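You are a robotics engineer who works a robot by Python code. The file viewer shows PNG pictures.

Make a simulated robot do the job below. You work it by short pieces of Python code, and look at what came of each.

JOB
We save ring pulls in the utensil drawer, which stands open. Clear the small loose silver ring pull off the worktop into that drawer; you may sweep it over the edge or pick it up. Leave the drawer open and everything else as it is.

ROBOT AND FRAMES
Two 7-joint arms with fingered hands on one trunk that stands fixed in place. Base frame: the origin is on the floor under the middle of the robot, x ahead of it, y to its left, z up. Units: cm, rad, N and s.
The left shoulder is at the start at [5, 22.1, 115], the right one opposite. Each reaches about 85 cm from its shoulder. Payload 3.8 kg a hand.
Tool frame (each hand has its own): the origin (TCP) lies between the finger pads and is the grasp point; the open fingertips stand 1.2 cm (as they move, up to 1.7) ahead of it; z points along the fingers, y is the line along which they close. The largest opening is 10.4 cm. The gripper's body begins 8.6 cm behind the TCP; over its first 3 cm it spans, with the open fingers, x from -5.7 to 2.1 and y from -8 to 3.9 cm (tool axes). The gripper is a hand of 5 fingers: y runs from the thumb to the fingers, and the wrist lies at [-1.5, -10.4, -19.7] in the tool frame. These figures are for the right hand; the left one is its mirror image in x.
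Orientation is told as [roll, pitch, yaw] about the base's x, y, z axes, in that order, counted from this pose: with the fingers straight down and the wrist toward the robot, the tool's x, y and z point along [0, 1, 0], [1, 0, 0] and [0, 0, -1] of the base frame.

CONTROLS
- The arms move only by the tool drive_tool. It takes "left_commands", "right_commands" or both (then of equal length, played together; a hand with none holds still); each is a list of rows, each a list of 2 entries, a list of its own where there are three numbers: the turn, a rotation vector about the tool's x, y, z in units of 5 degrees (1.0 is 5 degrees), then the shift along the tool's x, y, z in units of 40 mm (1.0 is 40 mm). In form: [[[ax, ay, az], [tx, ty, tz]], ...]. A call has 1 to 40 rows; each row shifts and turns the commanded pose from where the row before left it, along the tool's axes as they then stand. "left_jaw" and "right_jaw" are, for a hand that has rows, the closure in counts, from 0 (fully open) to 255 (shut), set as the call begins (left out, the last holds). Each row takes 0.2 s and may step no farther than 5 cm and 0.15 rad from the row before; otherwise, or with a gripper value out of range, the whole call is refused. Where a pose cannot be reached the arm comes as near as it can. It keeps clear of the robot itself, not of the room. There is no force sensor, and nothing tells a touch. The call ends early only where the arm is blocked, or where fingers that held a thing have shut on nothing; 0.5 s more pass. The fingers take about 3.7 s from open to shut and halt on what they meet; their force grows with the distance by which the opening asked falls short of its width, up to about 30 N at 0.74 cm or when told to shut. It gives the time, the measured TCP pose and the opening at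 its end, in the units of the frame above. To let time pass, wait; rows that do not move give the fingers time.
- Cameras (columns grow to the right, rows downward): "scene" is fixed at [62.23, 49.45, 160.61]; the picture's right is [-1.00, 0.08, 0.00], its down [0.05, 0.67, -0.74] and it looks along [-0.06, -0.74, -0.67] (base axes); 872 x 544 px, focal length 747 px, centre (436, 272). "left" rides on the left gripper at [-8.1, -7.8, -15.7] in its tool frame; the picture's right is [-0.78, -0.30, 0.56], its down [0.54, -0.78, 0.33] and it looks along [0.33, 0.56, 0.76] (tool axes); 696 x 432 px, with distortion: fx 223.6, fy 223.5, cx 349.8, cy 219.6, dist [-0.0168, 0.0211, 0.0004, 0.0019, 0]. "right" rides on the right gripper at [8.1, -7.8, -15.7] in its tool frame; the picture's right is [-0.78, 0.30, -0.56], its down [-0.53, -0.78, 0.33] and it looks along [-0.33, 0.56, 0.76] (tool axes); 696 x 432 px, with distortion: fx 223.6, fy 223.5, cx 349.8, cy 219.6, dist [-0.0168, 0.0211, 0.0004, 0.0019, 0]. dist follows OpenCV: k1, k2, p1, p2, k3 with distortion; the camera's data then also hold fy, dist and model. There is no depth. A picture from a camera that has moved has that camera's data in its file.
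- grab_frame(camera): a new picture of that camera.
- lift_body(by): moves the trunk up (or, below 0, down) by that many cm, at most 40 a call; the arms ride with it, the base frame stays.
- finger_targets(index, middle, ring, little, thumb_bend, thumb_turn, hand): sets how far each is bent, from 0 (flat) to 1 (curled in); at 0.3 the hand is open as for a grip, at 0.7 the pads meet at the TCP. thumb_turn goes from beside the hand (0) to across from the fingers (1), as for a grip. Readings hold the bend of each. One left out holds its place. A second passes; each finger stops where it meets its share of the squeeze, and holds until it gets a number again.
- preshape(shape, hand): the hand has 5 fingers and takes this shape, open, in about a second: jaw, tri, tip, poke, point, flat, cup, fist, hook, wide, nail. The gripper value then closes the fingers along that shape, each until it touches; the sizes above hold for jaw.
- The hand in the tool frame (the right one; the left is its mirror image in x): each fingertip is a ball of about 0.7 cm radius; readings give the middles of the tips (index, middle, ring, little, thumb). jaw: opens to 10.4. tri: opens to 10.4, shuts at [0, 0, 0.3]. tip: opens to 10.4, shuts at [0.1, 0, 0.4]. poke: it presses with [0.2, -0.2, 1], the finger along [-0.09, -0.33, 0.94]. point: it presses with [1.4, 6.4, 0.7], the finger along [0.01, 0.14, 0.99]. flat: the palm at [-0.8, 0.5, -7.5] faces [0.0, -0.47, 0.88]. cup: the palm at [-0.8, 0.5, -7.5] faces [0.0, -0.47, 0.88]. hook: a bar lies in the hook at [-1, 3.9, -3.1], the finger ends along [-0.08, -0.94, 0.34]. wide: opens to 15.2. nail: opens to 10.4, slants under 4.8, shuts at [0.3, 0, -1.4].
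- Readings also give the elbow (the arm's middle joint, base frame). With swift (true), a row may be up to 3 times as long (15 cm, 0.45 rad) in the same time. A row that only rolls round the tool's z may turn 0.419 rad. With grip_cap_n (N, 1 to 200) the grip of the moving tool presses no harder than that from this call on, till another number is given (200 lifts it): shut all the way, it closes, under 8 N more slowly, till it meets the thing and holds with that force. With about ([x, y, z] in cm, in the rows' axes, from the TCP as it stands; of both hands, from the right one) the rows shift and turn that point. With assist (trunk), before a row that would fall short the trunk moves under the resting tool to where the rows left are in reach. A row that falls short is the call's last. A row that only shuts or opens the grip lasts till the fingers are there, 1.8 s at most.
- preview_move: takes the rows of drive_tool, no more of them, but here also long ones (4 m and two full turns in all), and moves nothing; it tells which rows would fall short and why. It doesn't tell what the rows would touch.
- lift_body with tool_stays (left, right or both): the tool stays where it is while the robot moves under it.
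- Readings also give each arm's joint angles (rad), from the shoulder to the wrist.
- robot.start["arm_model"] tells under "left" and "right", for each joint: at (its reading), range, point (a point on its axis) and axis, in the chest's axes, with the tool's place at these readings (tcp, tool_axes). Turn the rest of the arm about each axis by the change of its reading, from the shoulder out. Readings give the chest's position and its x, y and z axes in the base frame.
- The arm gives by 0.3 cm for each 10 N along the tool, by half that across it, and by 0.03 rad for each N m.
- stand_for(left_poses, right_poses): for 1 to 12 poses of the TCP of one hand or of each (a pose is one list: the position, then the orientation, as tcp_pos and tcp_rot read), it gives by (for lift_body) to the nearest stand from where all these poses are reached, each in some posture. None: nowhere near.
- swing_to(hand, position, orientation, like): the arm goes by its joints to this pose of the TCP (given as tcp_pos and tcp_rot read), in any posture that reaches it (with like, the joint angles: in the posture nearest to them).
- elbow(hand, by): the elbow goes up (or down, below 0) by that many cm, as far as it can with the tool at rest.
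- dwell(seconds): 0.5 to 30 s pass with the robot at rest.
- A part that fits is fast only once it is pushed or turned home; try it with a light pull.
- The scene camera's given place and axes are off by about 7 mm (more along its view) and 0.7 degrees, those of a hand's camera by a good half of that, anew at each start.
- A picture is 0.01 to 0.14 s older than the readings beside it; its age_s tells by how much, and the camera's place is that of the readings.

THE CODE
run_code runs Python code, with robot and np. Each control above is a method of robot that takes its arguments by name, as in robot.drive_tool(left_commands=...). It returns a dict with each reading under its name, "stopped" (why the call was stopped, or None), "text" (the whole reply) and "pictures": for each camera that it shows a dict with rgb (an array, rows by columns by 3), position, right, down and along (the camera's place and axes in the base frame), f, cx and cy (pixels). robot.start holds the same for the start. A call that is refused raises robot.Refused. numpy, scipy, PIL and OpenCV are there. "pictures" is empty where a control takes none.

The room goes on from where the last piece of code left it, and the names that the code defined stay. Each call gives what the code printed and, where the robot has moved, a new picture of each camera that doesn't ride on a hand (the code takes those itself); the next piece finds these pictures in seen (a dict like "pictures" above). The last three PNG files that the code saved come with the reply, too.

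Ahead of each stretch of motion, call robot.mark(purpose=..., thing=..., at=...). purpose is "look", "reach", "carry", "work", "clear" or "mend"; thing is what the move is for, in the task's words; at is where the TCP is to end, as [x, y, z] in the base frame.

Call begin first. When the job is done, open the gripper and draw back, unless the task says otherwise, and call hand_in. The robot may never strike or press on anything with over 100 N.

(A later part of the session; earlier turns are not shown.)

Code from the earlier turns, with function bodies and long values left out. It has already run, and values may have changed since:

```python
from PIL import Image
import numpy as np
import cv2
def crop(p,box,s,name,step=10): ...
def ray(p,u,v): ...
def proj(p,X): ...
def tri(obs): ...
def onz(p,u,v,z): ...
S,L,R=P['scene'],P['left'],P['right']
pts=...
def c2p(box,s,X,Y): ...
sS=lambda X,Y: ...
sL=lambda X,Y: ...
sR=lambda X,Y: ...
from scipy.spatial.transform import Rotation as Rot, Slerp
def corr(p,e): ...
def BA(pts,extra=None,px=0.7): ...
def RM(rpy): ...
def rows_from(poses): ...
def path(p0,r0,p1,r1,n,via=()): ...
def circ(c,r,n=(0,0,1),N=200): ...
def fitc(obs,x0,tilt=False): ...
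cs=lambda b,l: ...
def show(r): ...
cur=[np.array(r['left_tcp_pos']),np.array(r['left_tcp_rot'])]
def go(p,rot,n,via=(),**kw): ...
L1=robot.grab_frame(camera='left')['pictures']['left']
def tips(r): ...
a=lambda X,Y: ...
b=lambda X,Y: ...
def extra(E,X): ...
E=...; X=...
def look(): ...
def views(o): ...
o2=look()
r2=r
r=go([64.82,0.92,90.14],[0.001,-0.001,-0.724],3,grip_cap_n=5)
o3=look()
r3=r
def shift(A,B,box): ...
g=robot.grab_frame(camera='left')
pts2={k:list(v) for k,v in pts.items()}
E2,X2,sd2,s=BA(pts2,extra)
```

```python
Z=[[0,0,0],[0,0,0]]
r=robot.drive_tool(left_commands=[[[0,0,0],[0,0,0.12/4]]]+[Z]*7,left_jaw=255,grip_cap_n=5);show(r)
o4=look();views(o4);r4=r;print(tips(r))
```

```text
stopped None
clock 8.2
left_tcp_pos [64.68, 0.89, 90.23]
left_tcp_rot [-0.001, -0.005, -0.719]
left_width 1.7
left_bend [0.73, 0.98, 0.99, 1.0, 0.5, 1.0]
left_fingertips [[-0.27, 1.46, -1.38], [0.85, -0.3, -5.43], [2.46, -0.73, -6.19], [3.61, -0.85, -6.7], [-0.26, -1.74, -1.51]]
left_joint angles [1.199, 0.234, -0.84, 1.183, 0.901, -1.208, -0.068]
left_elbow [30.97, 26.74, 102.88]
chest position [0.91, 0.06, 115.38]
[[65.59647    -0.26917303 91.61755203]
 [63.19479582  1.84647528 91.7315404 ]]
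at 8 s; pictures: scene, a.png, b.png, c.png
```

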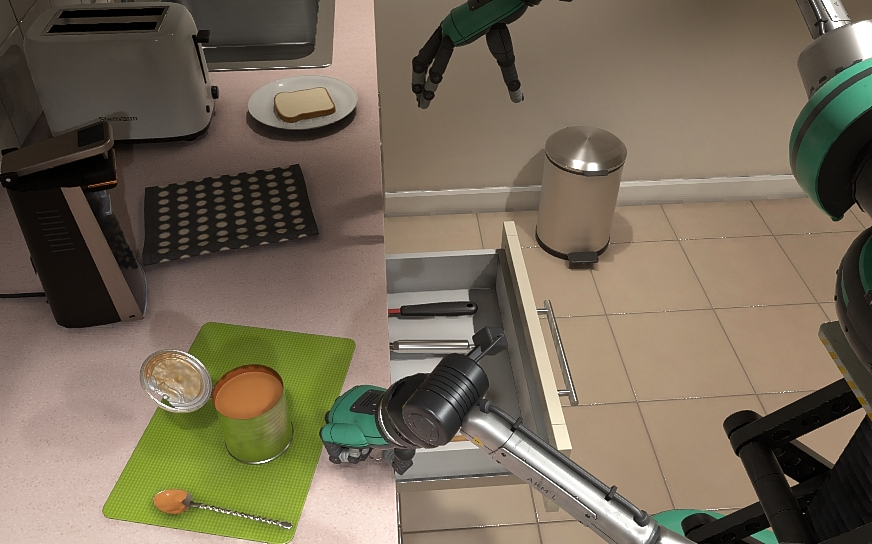

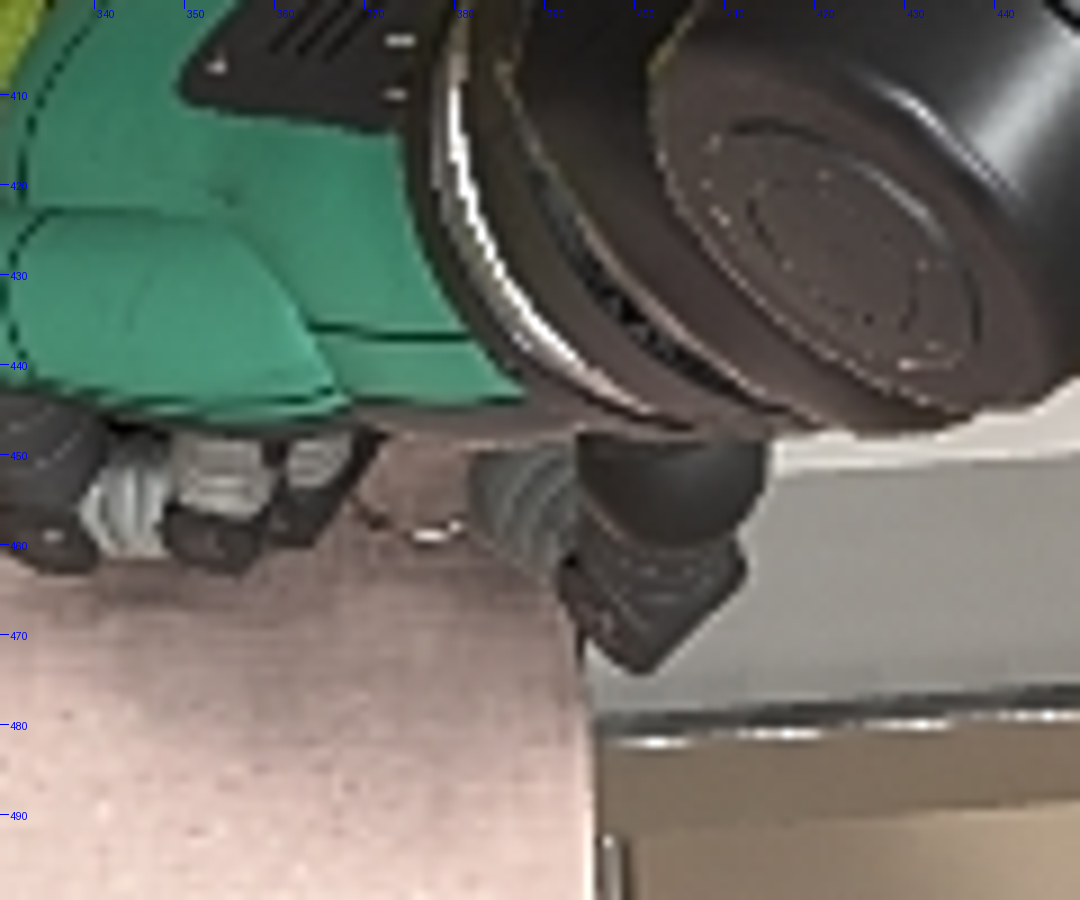

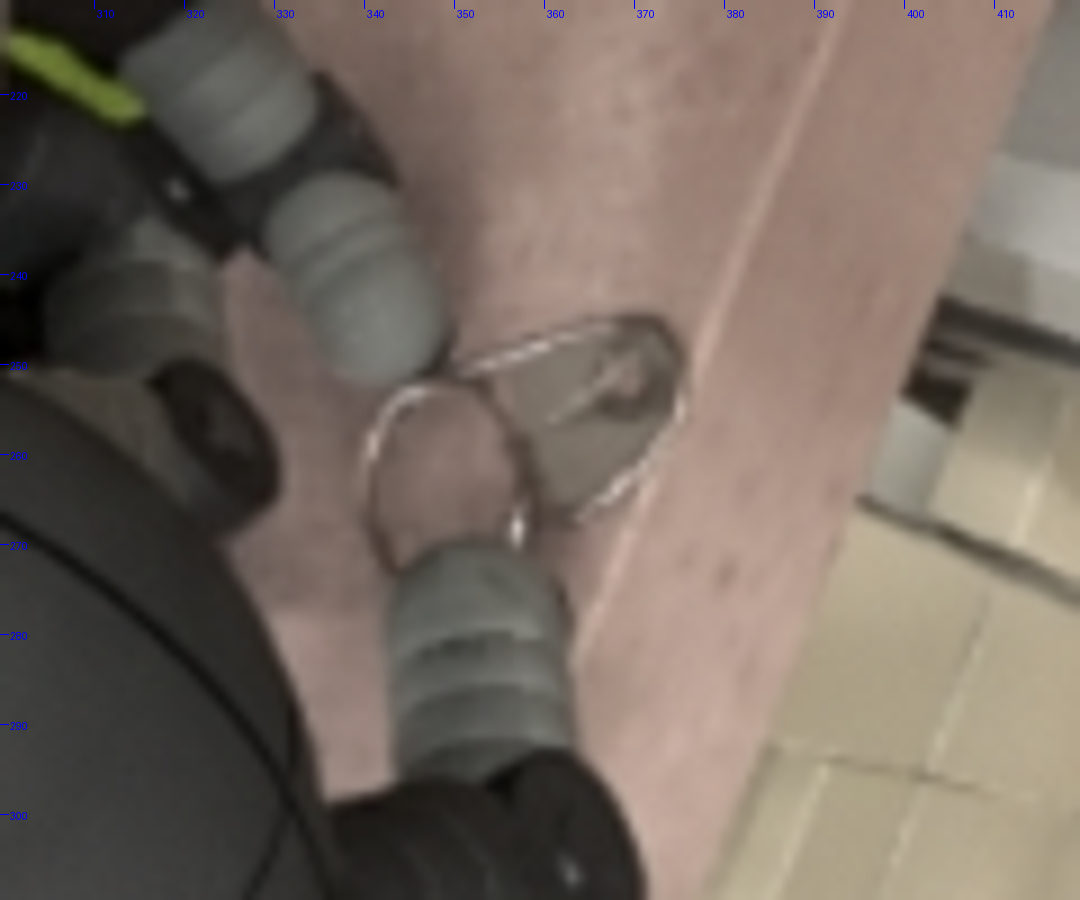

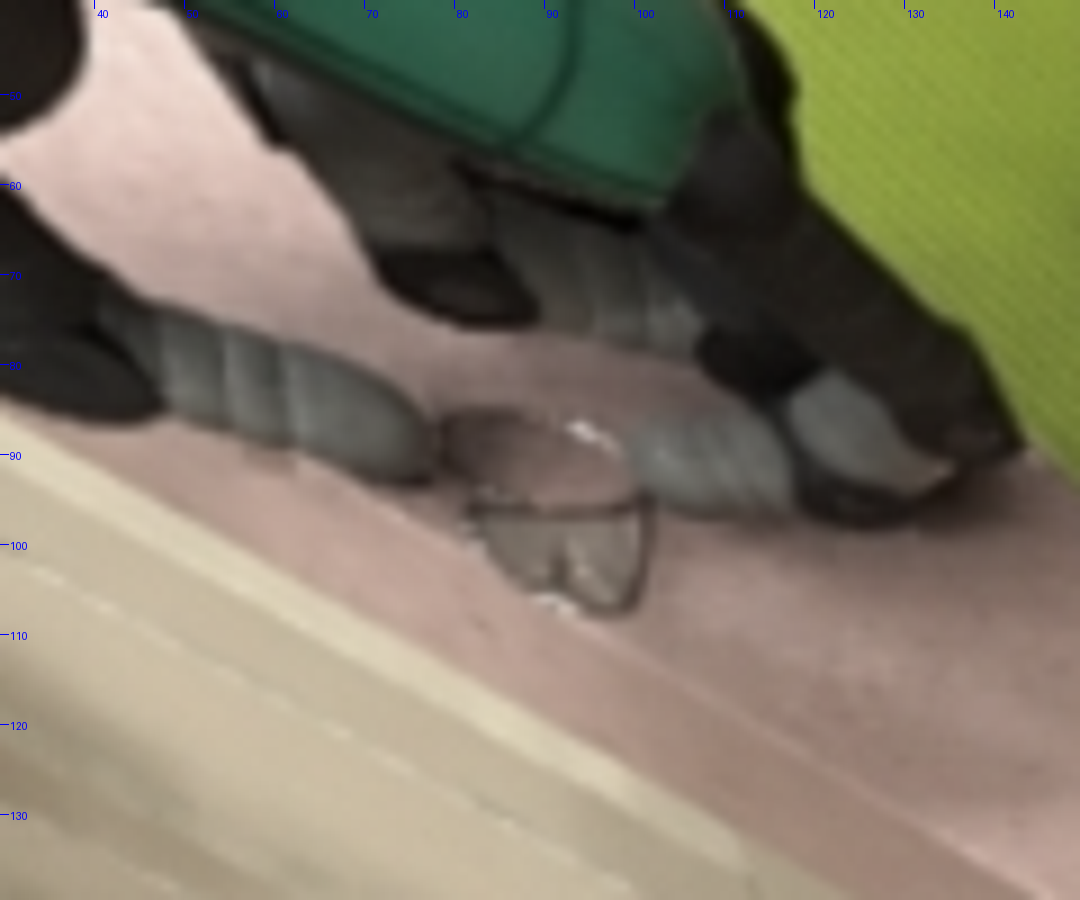

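```python
robot.mark(purpose='carry',thing='silver ring pull',at=[64.95,0.85,92.0])
A=RM(r['left_tcp_rot'])
rows=[[[0,0,0],(A.T@np.array(d)/4).tolist()] for d in ([0,0,.5],[.1,0,.75],[.2,-.05,.75])]
r=robot.drive_tool(left_commands=rows);show(r)
o5=look();views(o5);r5=r;print(tips(r))
```

```text
stopped None
clock 9.2
left_tcp_pos [65.18, 0.95, 92.01]
left_tcp_rot [-0.002, 0.001, -0.718]
left_width 1.57
left_bend [0.73, 1.0, 1.0, 1.0, 0.5, 1.0]
left_fingertips [[-0.27, 1.46, -1.38], [0.95, -0.31, -5.68], [2.5, -0.52, -6.41], [3.72, -0.59, -6.91], [-0.26, -1.74, -1.51]]
left_joint angles [1.232, 0.222, -0.829, 1.168, 0.908, -1.237, -0.068]
left_elbow [31.67, 26.57, 103.61]
chest position [1.01, 0.08, 115.61]
[[66.10478731 -0.21267636 93.38907655]
 [63.70164266  1.90017928 93.52225622]]
at 9 s; pictures: scene, a.png, b.png, c.png
```

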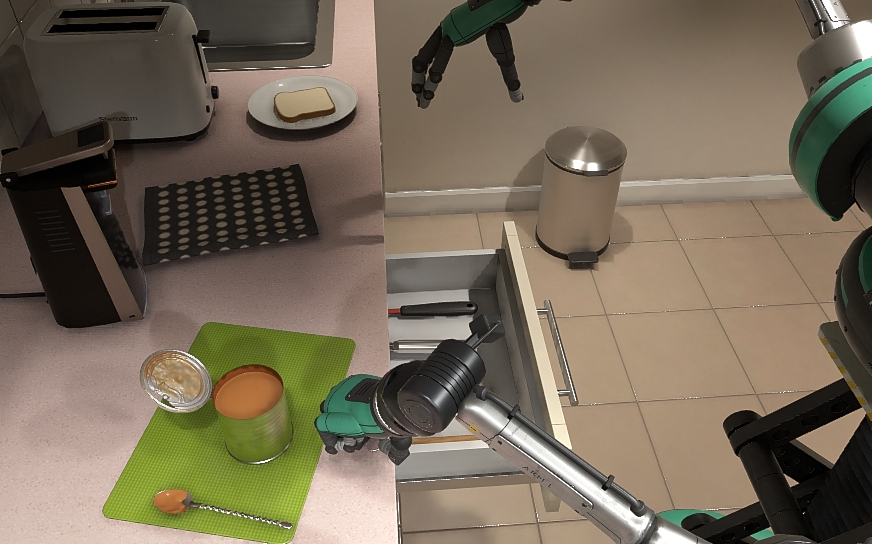

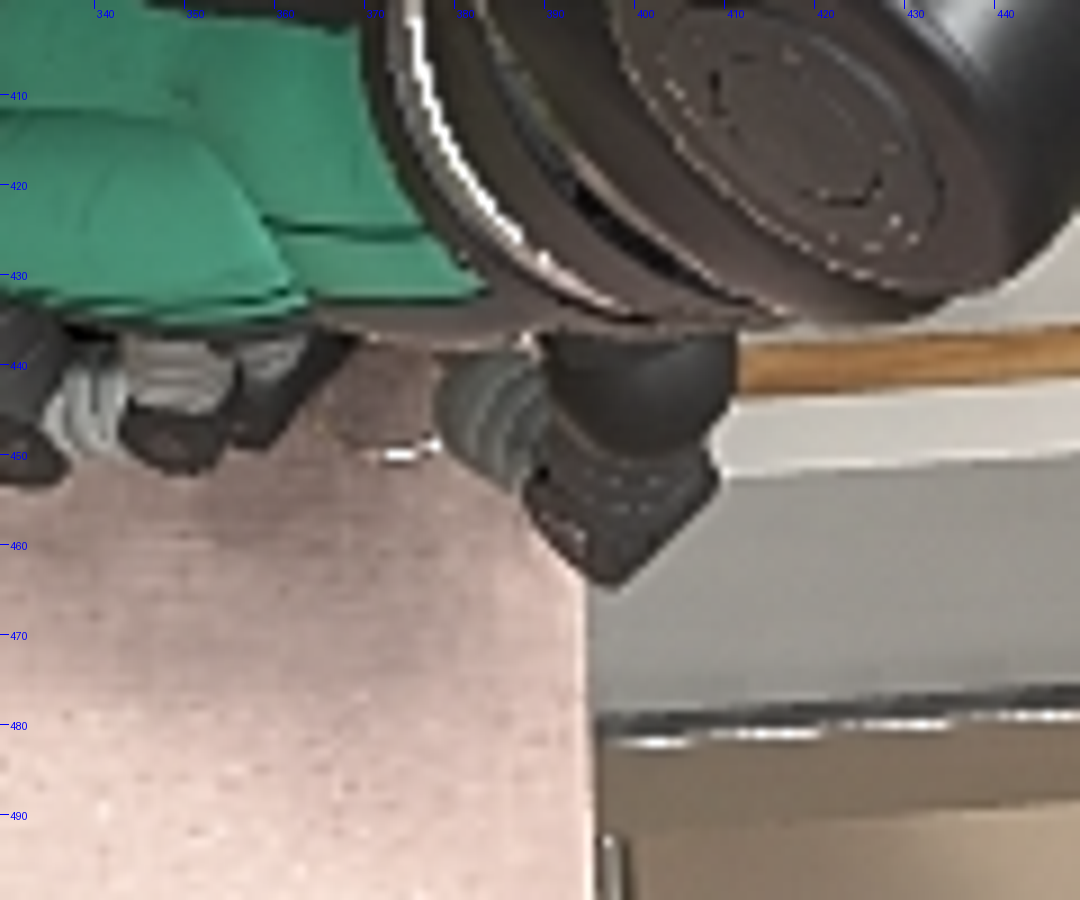

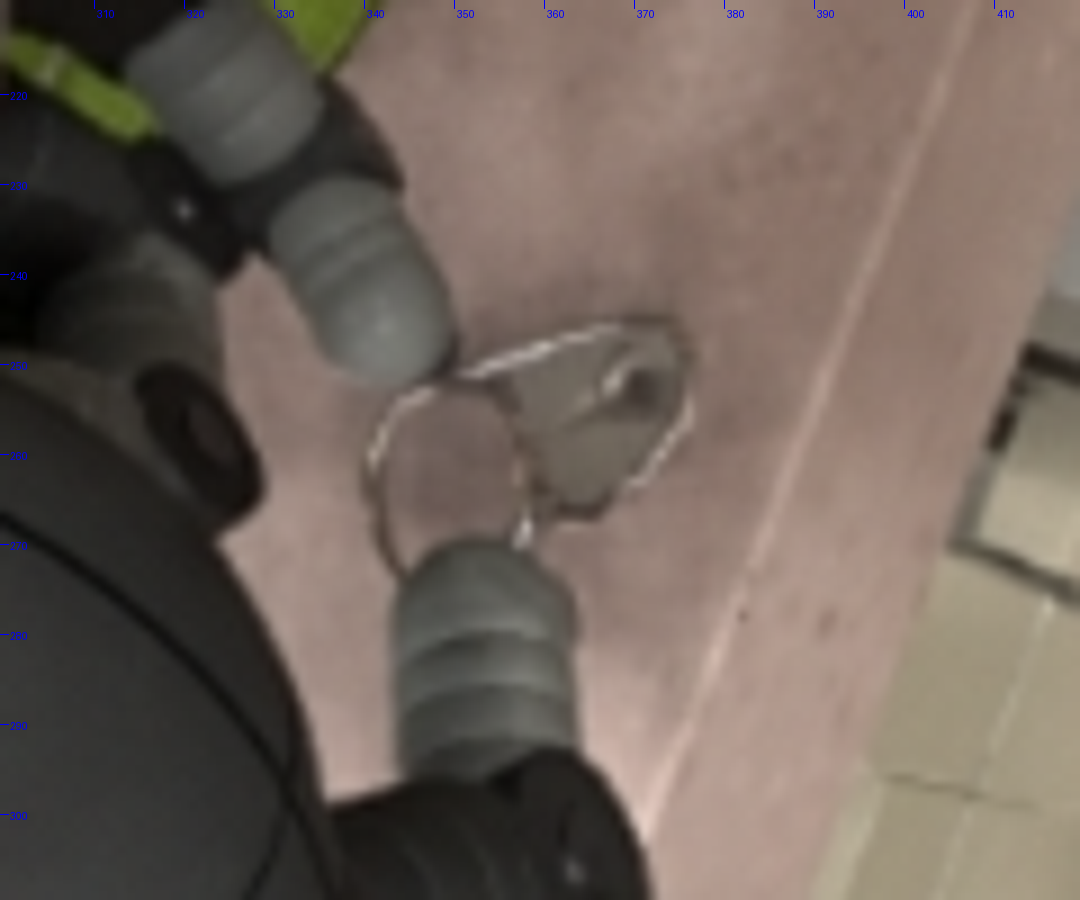

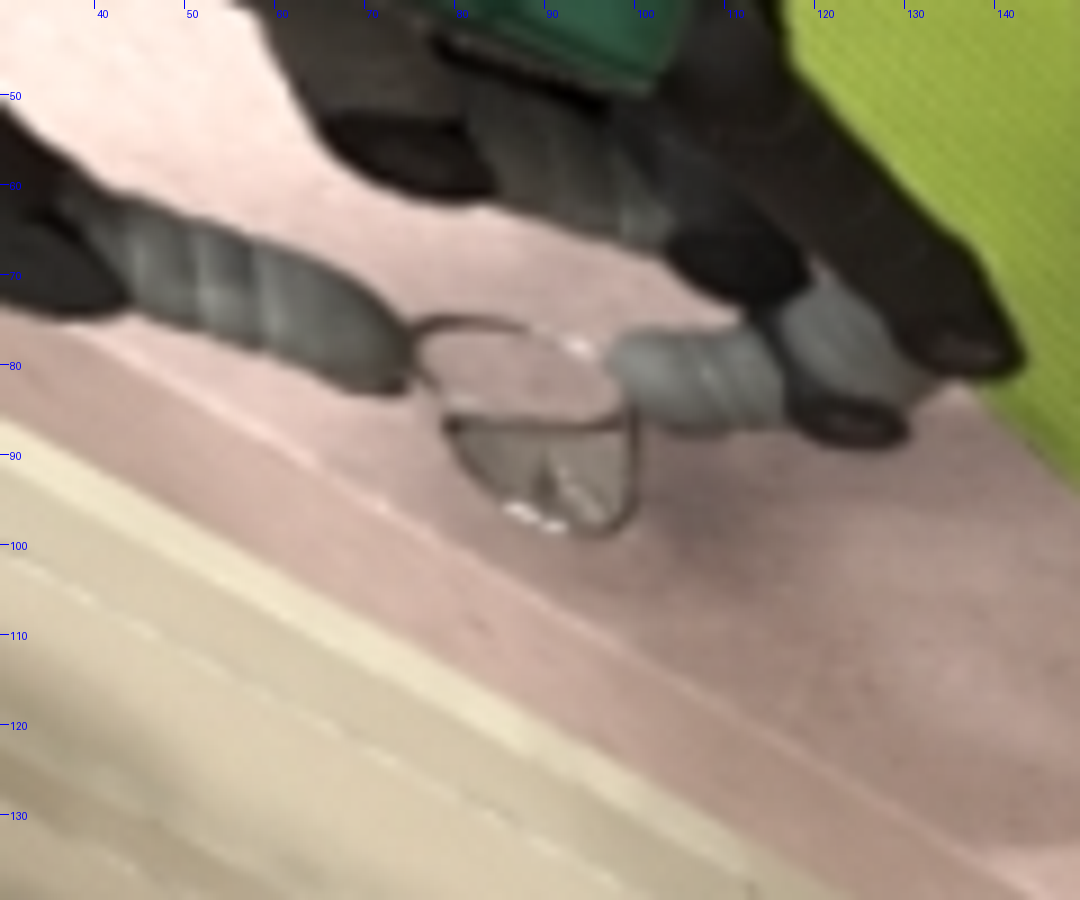

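```python
Sc,Lc,Rc=[corr(p,E2[p['cam']]) for p in (S,L,R)]
def ony(p,u,v,y):
    o,d=ray(p,u,v);return o+d*(y-o[1])/d[1]
yl,yr=X2['inner near left top'][1],X2['inner near right top'][1];print(yl,yr)
print(ony(Sc,*sS(395,357)[1:],yr),ony(Sc,*sS(75,375)[1:],yr),ony(Rc,*sR(303,449)[1:],yl),ony(Rc,*sR(640,178)[1:],yl))
print(tri([(Sc,*sS(395,357)[1:]),(Rc,*sR(1070,776)[1:]),(corr(L1,E2[1]),*c2p((380,0),4,1208,18))]))
from scipy.interpolate import BSpline
def spath(cp,r0,r1,n):
    cp=np.array(cp,float);k=min(3,len(cp)-1)
    t=np.r_[[0]*k,np.linspace(0,1,len(cp)-k+1),[1]*k];q=BSpline(t,cp,k)(np.linspace(0,1,500))
    s=np.r_[0,np.cumsum(np.linalg.norm(np.diff(q,axis=0),axis=1))];s/=s[-1]
    v=np.minimum(1,np.minimum(np.arange(n)+.7,n-np.arange(n)-.5)/3.5);u=np.r_[0,np.cumsum(v)]/v.sum();u=np.clip(u,0,1)
    sl=Slerp([0,1],Rot.from_matrix([RM(r0),RM(r1)]))
    return [(np.array([np.interp(w,s,q[:,i]) for i in range(3)]),sl(w).as_matrix()) for w in u]
ps=spath([r['left_tcp_pos'],[65.2,-6,92.6],[64.5,-12,93],[57,-14,93],[53.5,-14,91.5],[53.5,-14,85],[53.5,-13.8,77]],r['left_tcp_rot'],[0,0,-.72],24)
for p,_ in ps: print(p.round(1))
print(robot.preview_move(left_commands=rows_from(ps))['text'])
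print(onz(Sc,315,420,100))
```

```text
-4.990540684770501 -40.473126359045565
[ 49.21778246 -40.47312636  76.1085228 ] [ 62.52813759 -40.47312636  76.04832735] [49.42722255 -4.99054068 75.6398229 ] [66.75298667 -4.99054068 76.50618293]
(array([ 49.41, -39.9 ,  76.61]), [0.12, 0.02, 0.1])
[65.2  1.  92. ]
[65.2  0.6 92. ]
[65.2 -0.3 92.1]
[65.2 -1.6 92.2]
[65.1 -3.4 92.4]
[65.  -5.1 92.5]
[64.8 -6.9 92.6]
[64.5 -8.6 92.8]
[ 63.8 -10.2  92.9]
[ 62.7 -11.6  92.9]
[ 61.2 -12.6  93. ]
[ 59.6 -13.2  92.9]
[ 57.9 -13.6  92.8]
[ 56.2 -13.9  92.4]
[ 54.7 -14.   91.4]
[ 54.  -14.   89.8]
[ 53.7 -14.   88.1]
[ 53.6 -14.   86.3]
[ 53.5 -14.   84.6]
[ 53.5 -13.9  82.8]
[ 53.5 -13.9  81. ]
[ 53.5 -13.9  79.3]
[ 53.5 -13.8  78. ]
[ 53.5 -13.8  77.3]
[ 53.5 -13.8  77. ]
every row is in reach
left fingertips at the last pose, as now bent (base frame): [[54.4, -15.0, 78.4], [53.8, -12.9, 82.7], [54.7, -11.6, 83.4], [55.4, -10.6, 83.9], [52.0, -12.9, 78.5]]
[ 70.28148096   2.93611882 100.        ]
at 9 s; pictures: scene
```

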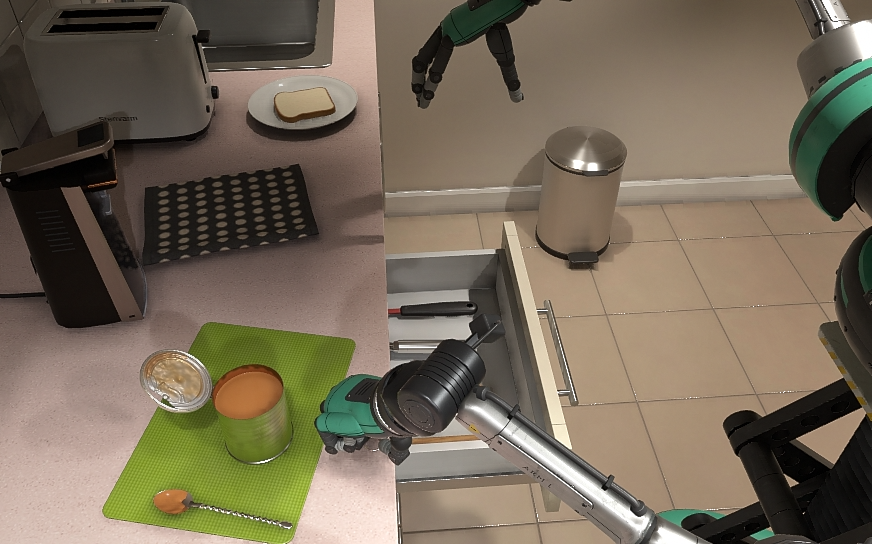

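```python
goal=[54.3,-13.6,76.5]
ps=spath([r['left_tcp_pos'],[65.2,-6,92.6],[64.5,-12,93],[57.5,-13.6,93],[54.3,-13.6,92],[54.3,-13.6,85],goal],r['left_tcp_rot'],[0,0,-.72],24)
robot.mark(purpose='carry',thing='silver ring pull',at=goal)
r=robot.drive_tool(left_commands=rows_from(ps));show(r)
o6=look();r6=r
Image.fromarray(o6[1]['rgb']).resize((1392,864),Image.BICUBIC).save('a.png');crop(o6[1],(300,210,420,310),9,'b.png');crop(o6[2],(0,120,340,400),4,'c.png',20)
```

```text
stopped None
clock 14.4
left_tcp_pos [54.27, -13.65, 76.37]
left_tcp_rot [-0.001, 0.002, -0.72]
left_width 1.57
left_bend [0.73, 1.0, 1.0, 1.0, 0.5, 1.0]
left_fingertips [[-0.27, 1.46, -1.38], [0.95, -0.31, -5.68], [2.5, -0.52, -6.41], [3.72, -0.59, -6.91], [-0.26, -1.66, -1.52]]
left_joint angles [1.023, 0.065, -1.183, 1.234, 0.607, -0.988, 0.363]
left_elbow [28.15, 21.38, 97.34]
chest position [1.01, 0.08, 115.62]
at 14 s; pictures: scene, a.png, b.png, c.png
```

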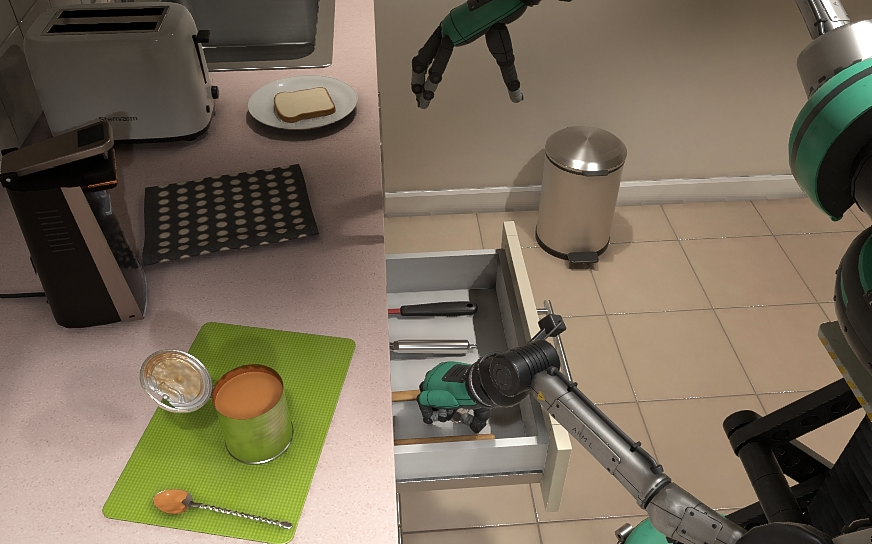

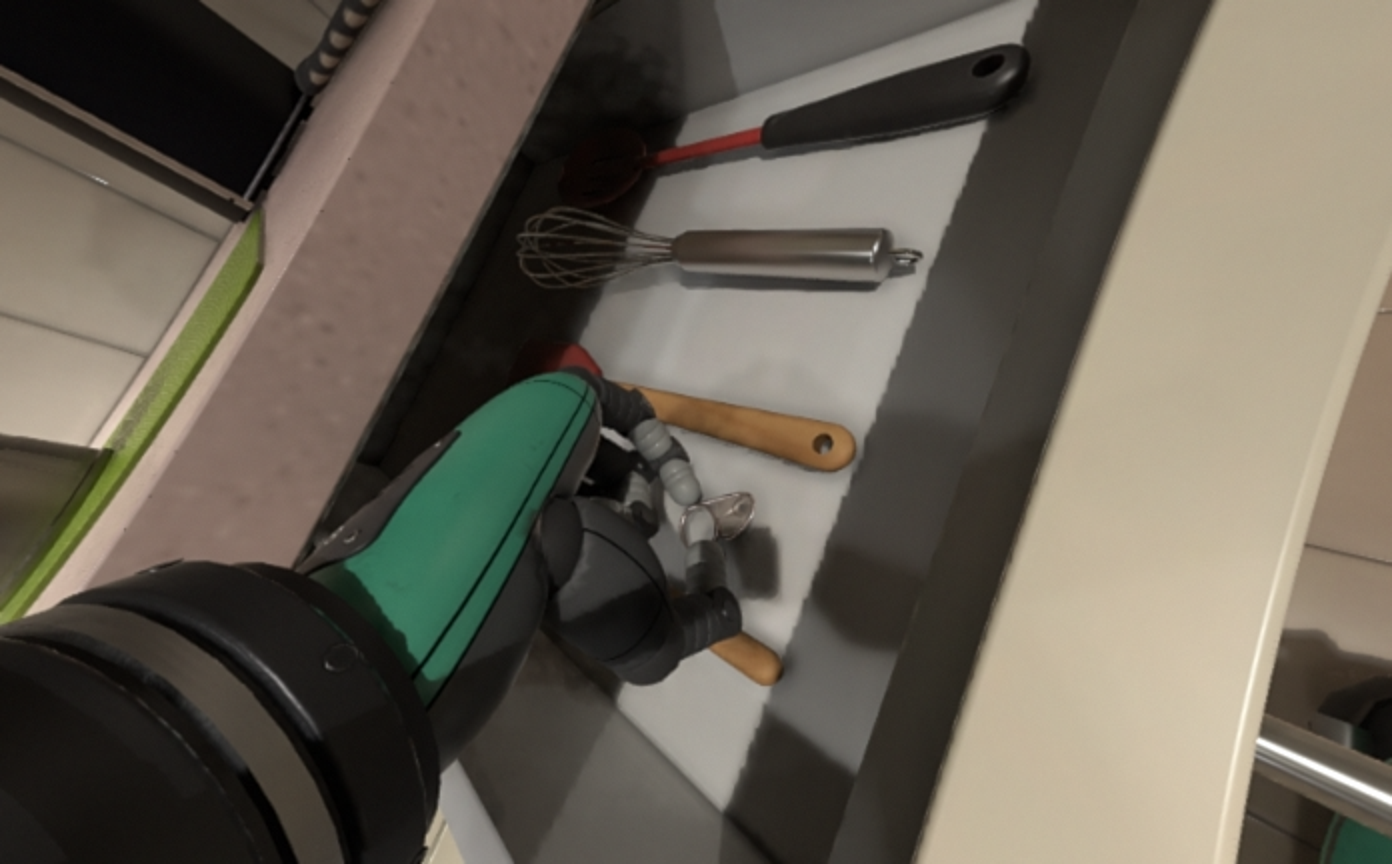

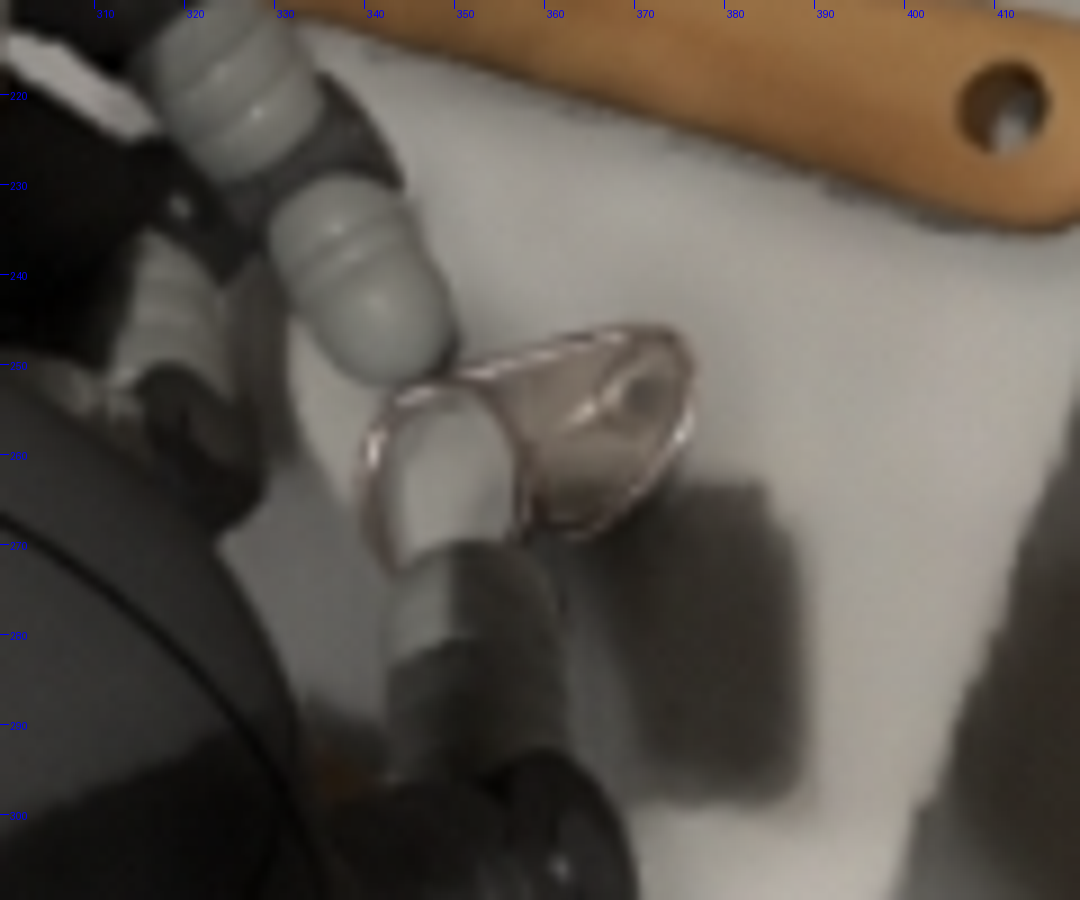

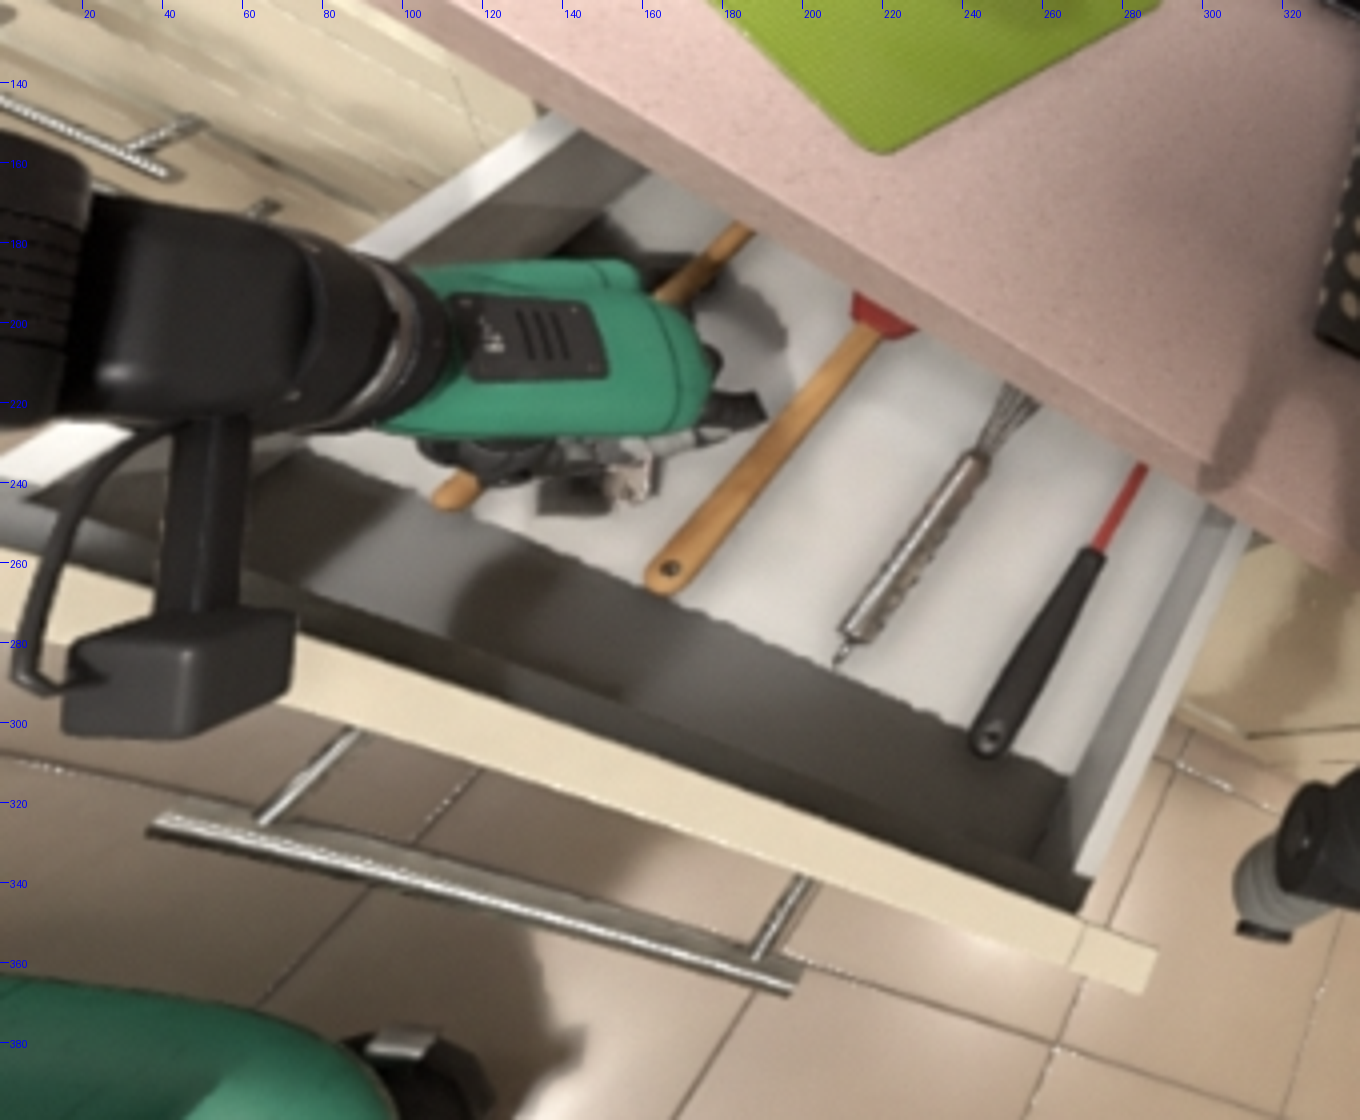

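```python
robot.mark(purpose='clear',thing='silver ring pull',at=r['left_tcp_pos'])
r=robot.drive_tool(left_commands=[Z],left_jaw=174);show(r)
o7=look();crop(o7[1],(300,210,420,310),9,'b.png')
```

```text
stopped None
clock 15.9
left_tcp_pos [54.3, -13.65, 76.32]
left_tcp_rot [-0.001, 0.002, -0.72]
left_width 3.26
left_bend [0.69, 0.93, 0.95, 0.97, 0.5, 1.0]
left_fingertips [[-0.25, 2.25, -1.29], [0.97, -0.46, -4.76], [2.52, -0.69, -5.49], [3.57, -0.83, -6.3], [-0.24, -2.51, -1.49]]
left_joint angles [1.023, 0.065, -1.183, 1.232, 0.607, -0.986, 0.361]
left_elbow [28.54, 21.47, 97.1]
chest position [1.01, 0.09, 115.62]
at 16 s; pictures: scene, b.png
```

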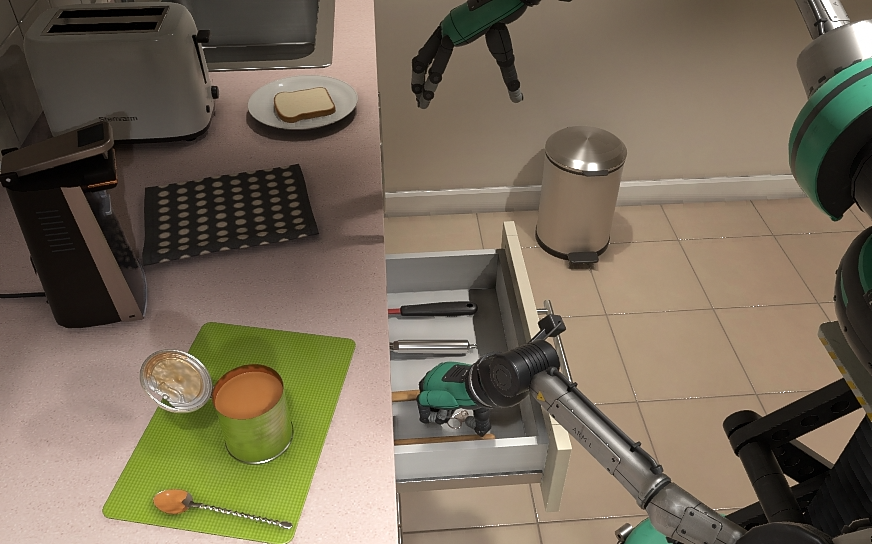

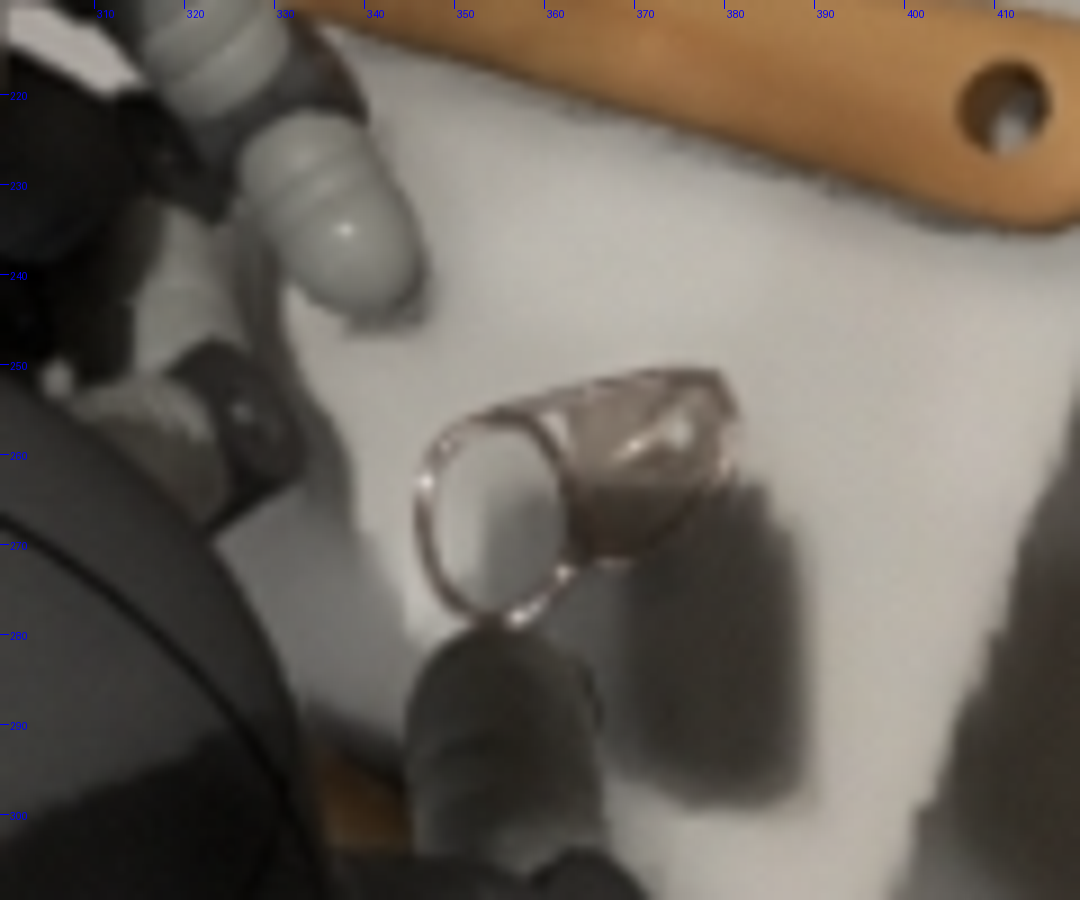

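```python
goal=[51,-3,106]
robot.mark(purpose='clear',thing='silver ring pull',at=goal)
ps=spath([r['left_tcp_pos'],[54.3,-13.6,88],[54,-13,100],goal],r['left_tcp_rot'],[0,0,-.65],12)
rows=rows_from(ps)
t=robot.preview_move(left_commands=rows)['text'];print(t)
if 'every row is in reach' in t:
    r=robot.drive_tool(left_commands=rows,left_jaw=0);show(r)
    o8=look();crop(o8[0],(340,300,600,520),4,'a.png',20);crop(o8[2],(0,60,340,400),3,'c.png',20)
    Image.fromarray(o8[1]['rgb']).resize((1392,864),Image.BICUBIC).save('b.png')
```

```text
every row is in reach
left fingertips at the last pose, as now bent (base frame): [[52.5, -4.4, 107.5], [51.1, -1.9, 110.9], [51.8, -0.5, 111.6], [52.4, 0.5, 112.5], [48.7, -1.5, 107.6]]
stopped None
clock 18.6
left_tcp_pos [50.9, -2.95, 105.99]
left_tcp_rot [0.007, -0.003, -0.652]
left_width 9.12
left_bend [0.31, 0.93, 0.95, 0.96, 0.34, 0.97]
left_fingertips [[0.05, 5.88, 0.15], [0.97, -0.46, -4.76], [2.52, -0.69, -5.49], [3.69, -0.8, -6.28], [0.02, -6.0, 0.16]]
left_joint angles [1.34, 0.309, -0.834, 1.785, 0.941, -1.658, 0.463]
left_elbow [32.26, 28.74, 106.54]
chest position [0.99, 0.08, 115.65]
at 20 s; pictures: scene, a.png, c.png, b.png
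```

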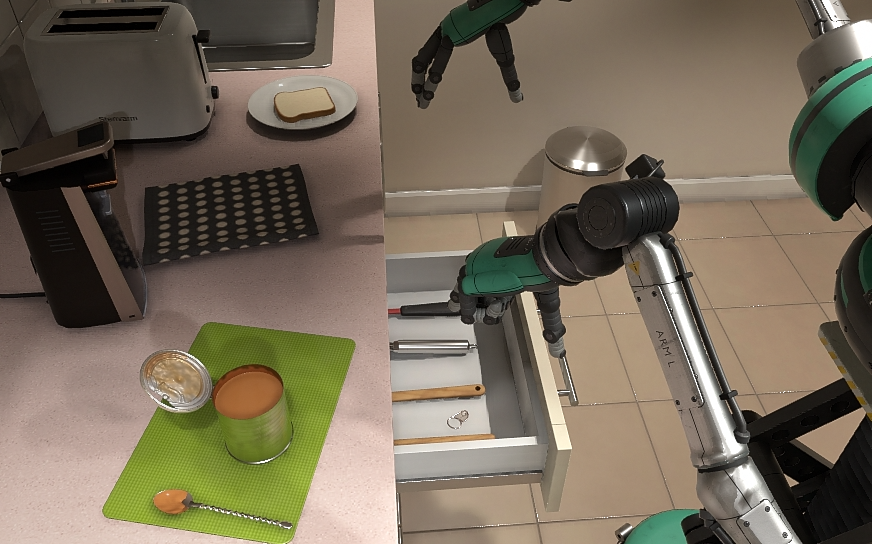

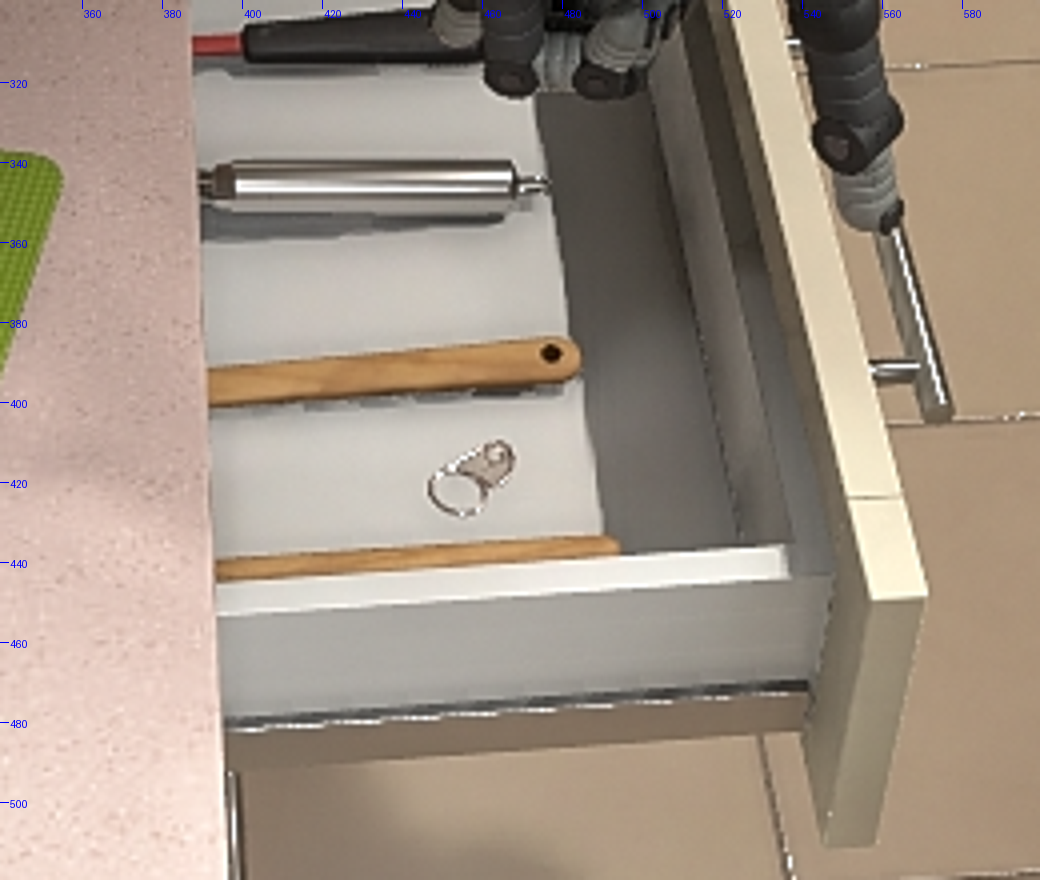

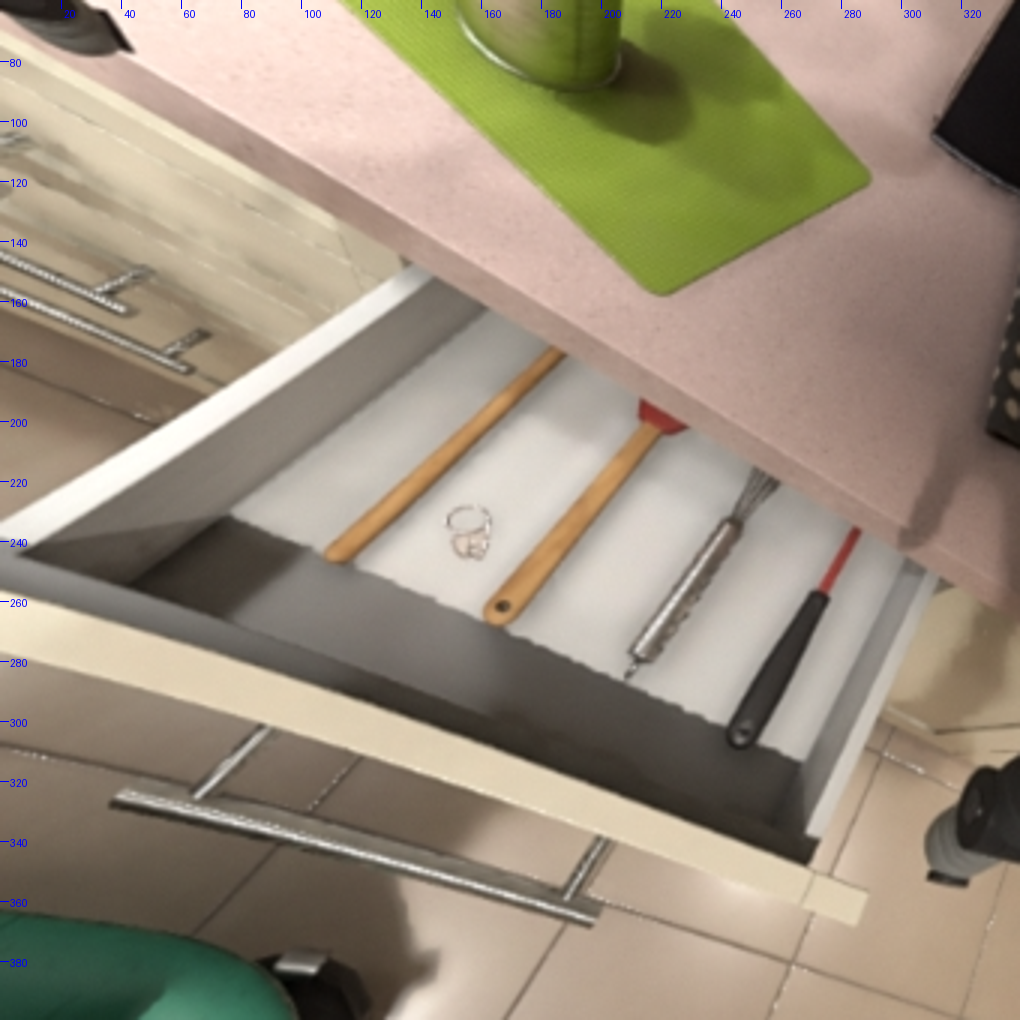

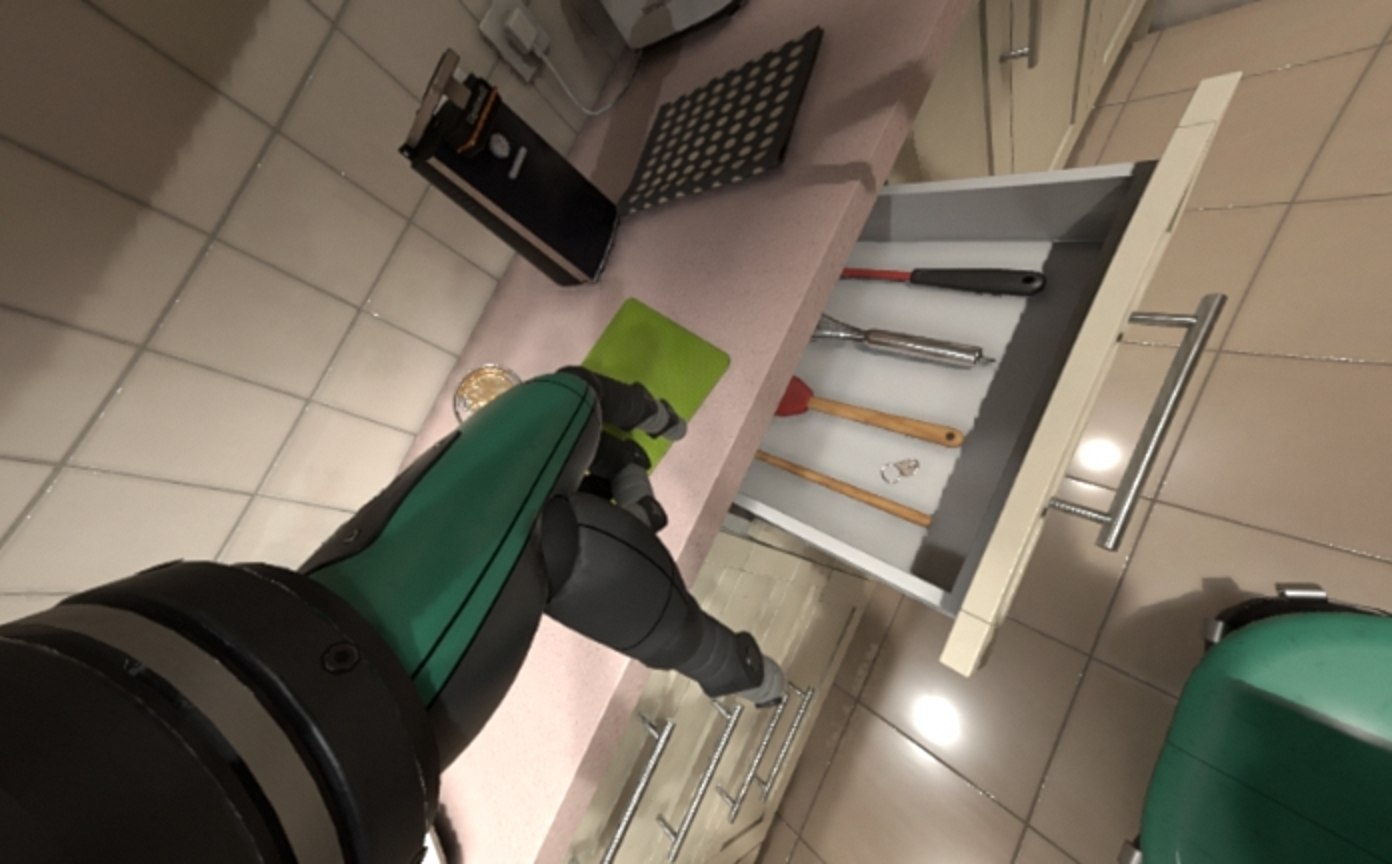

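Request:
hand_in()

```text
Handed in.
```

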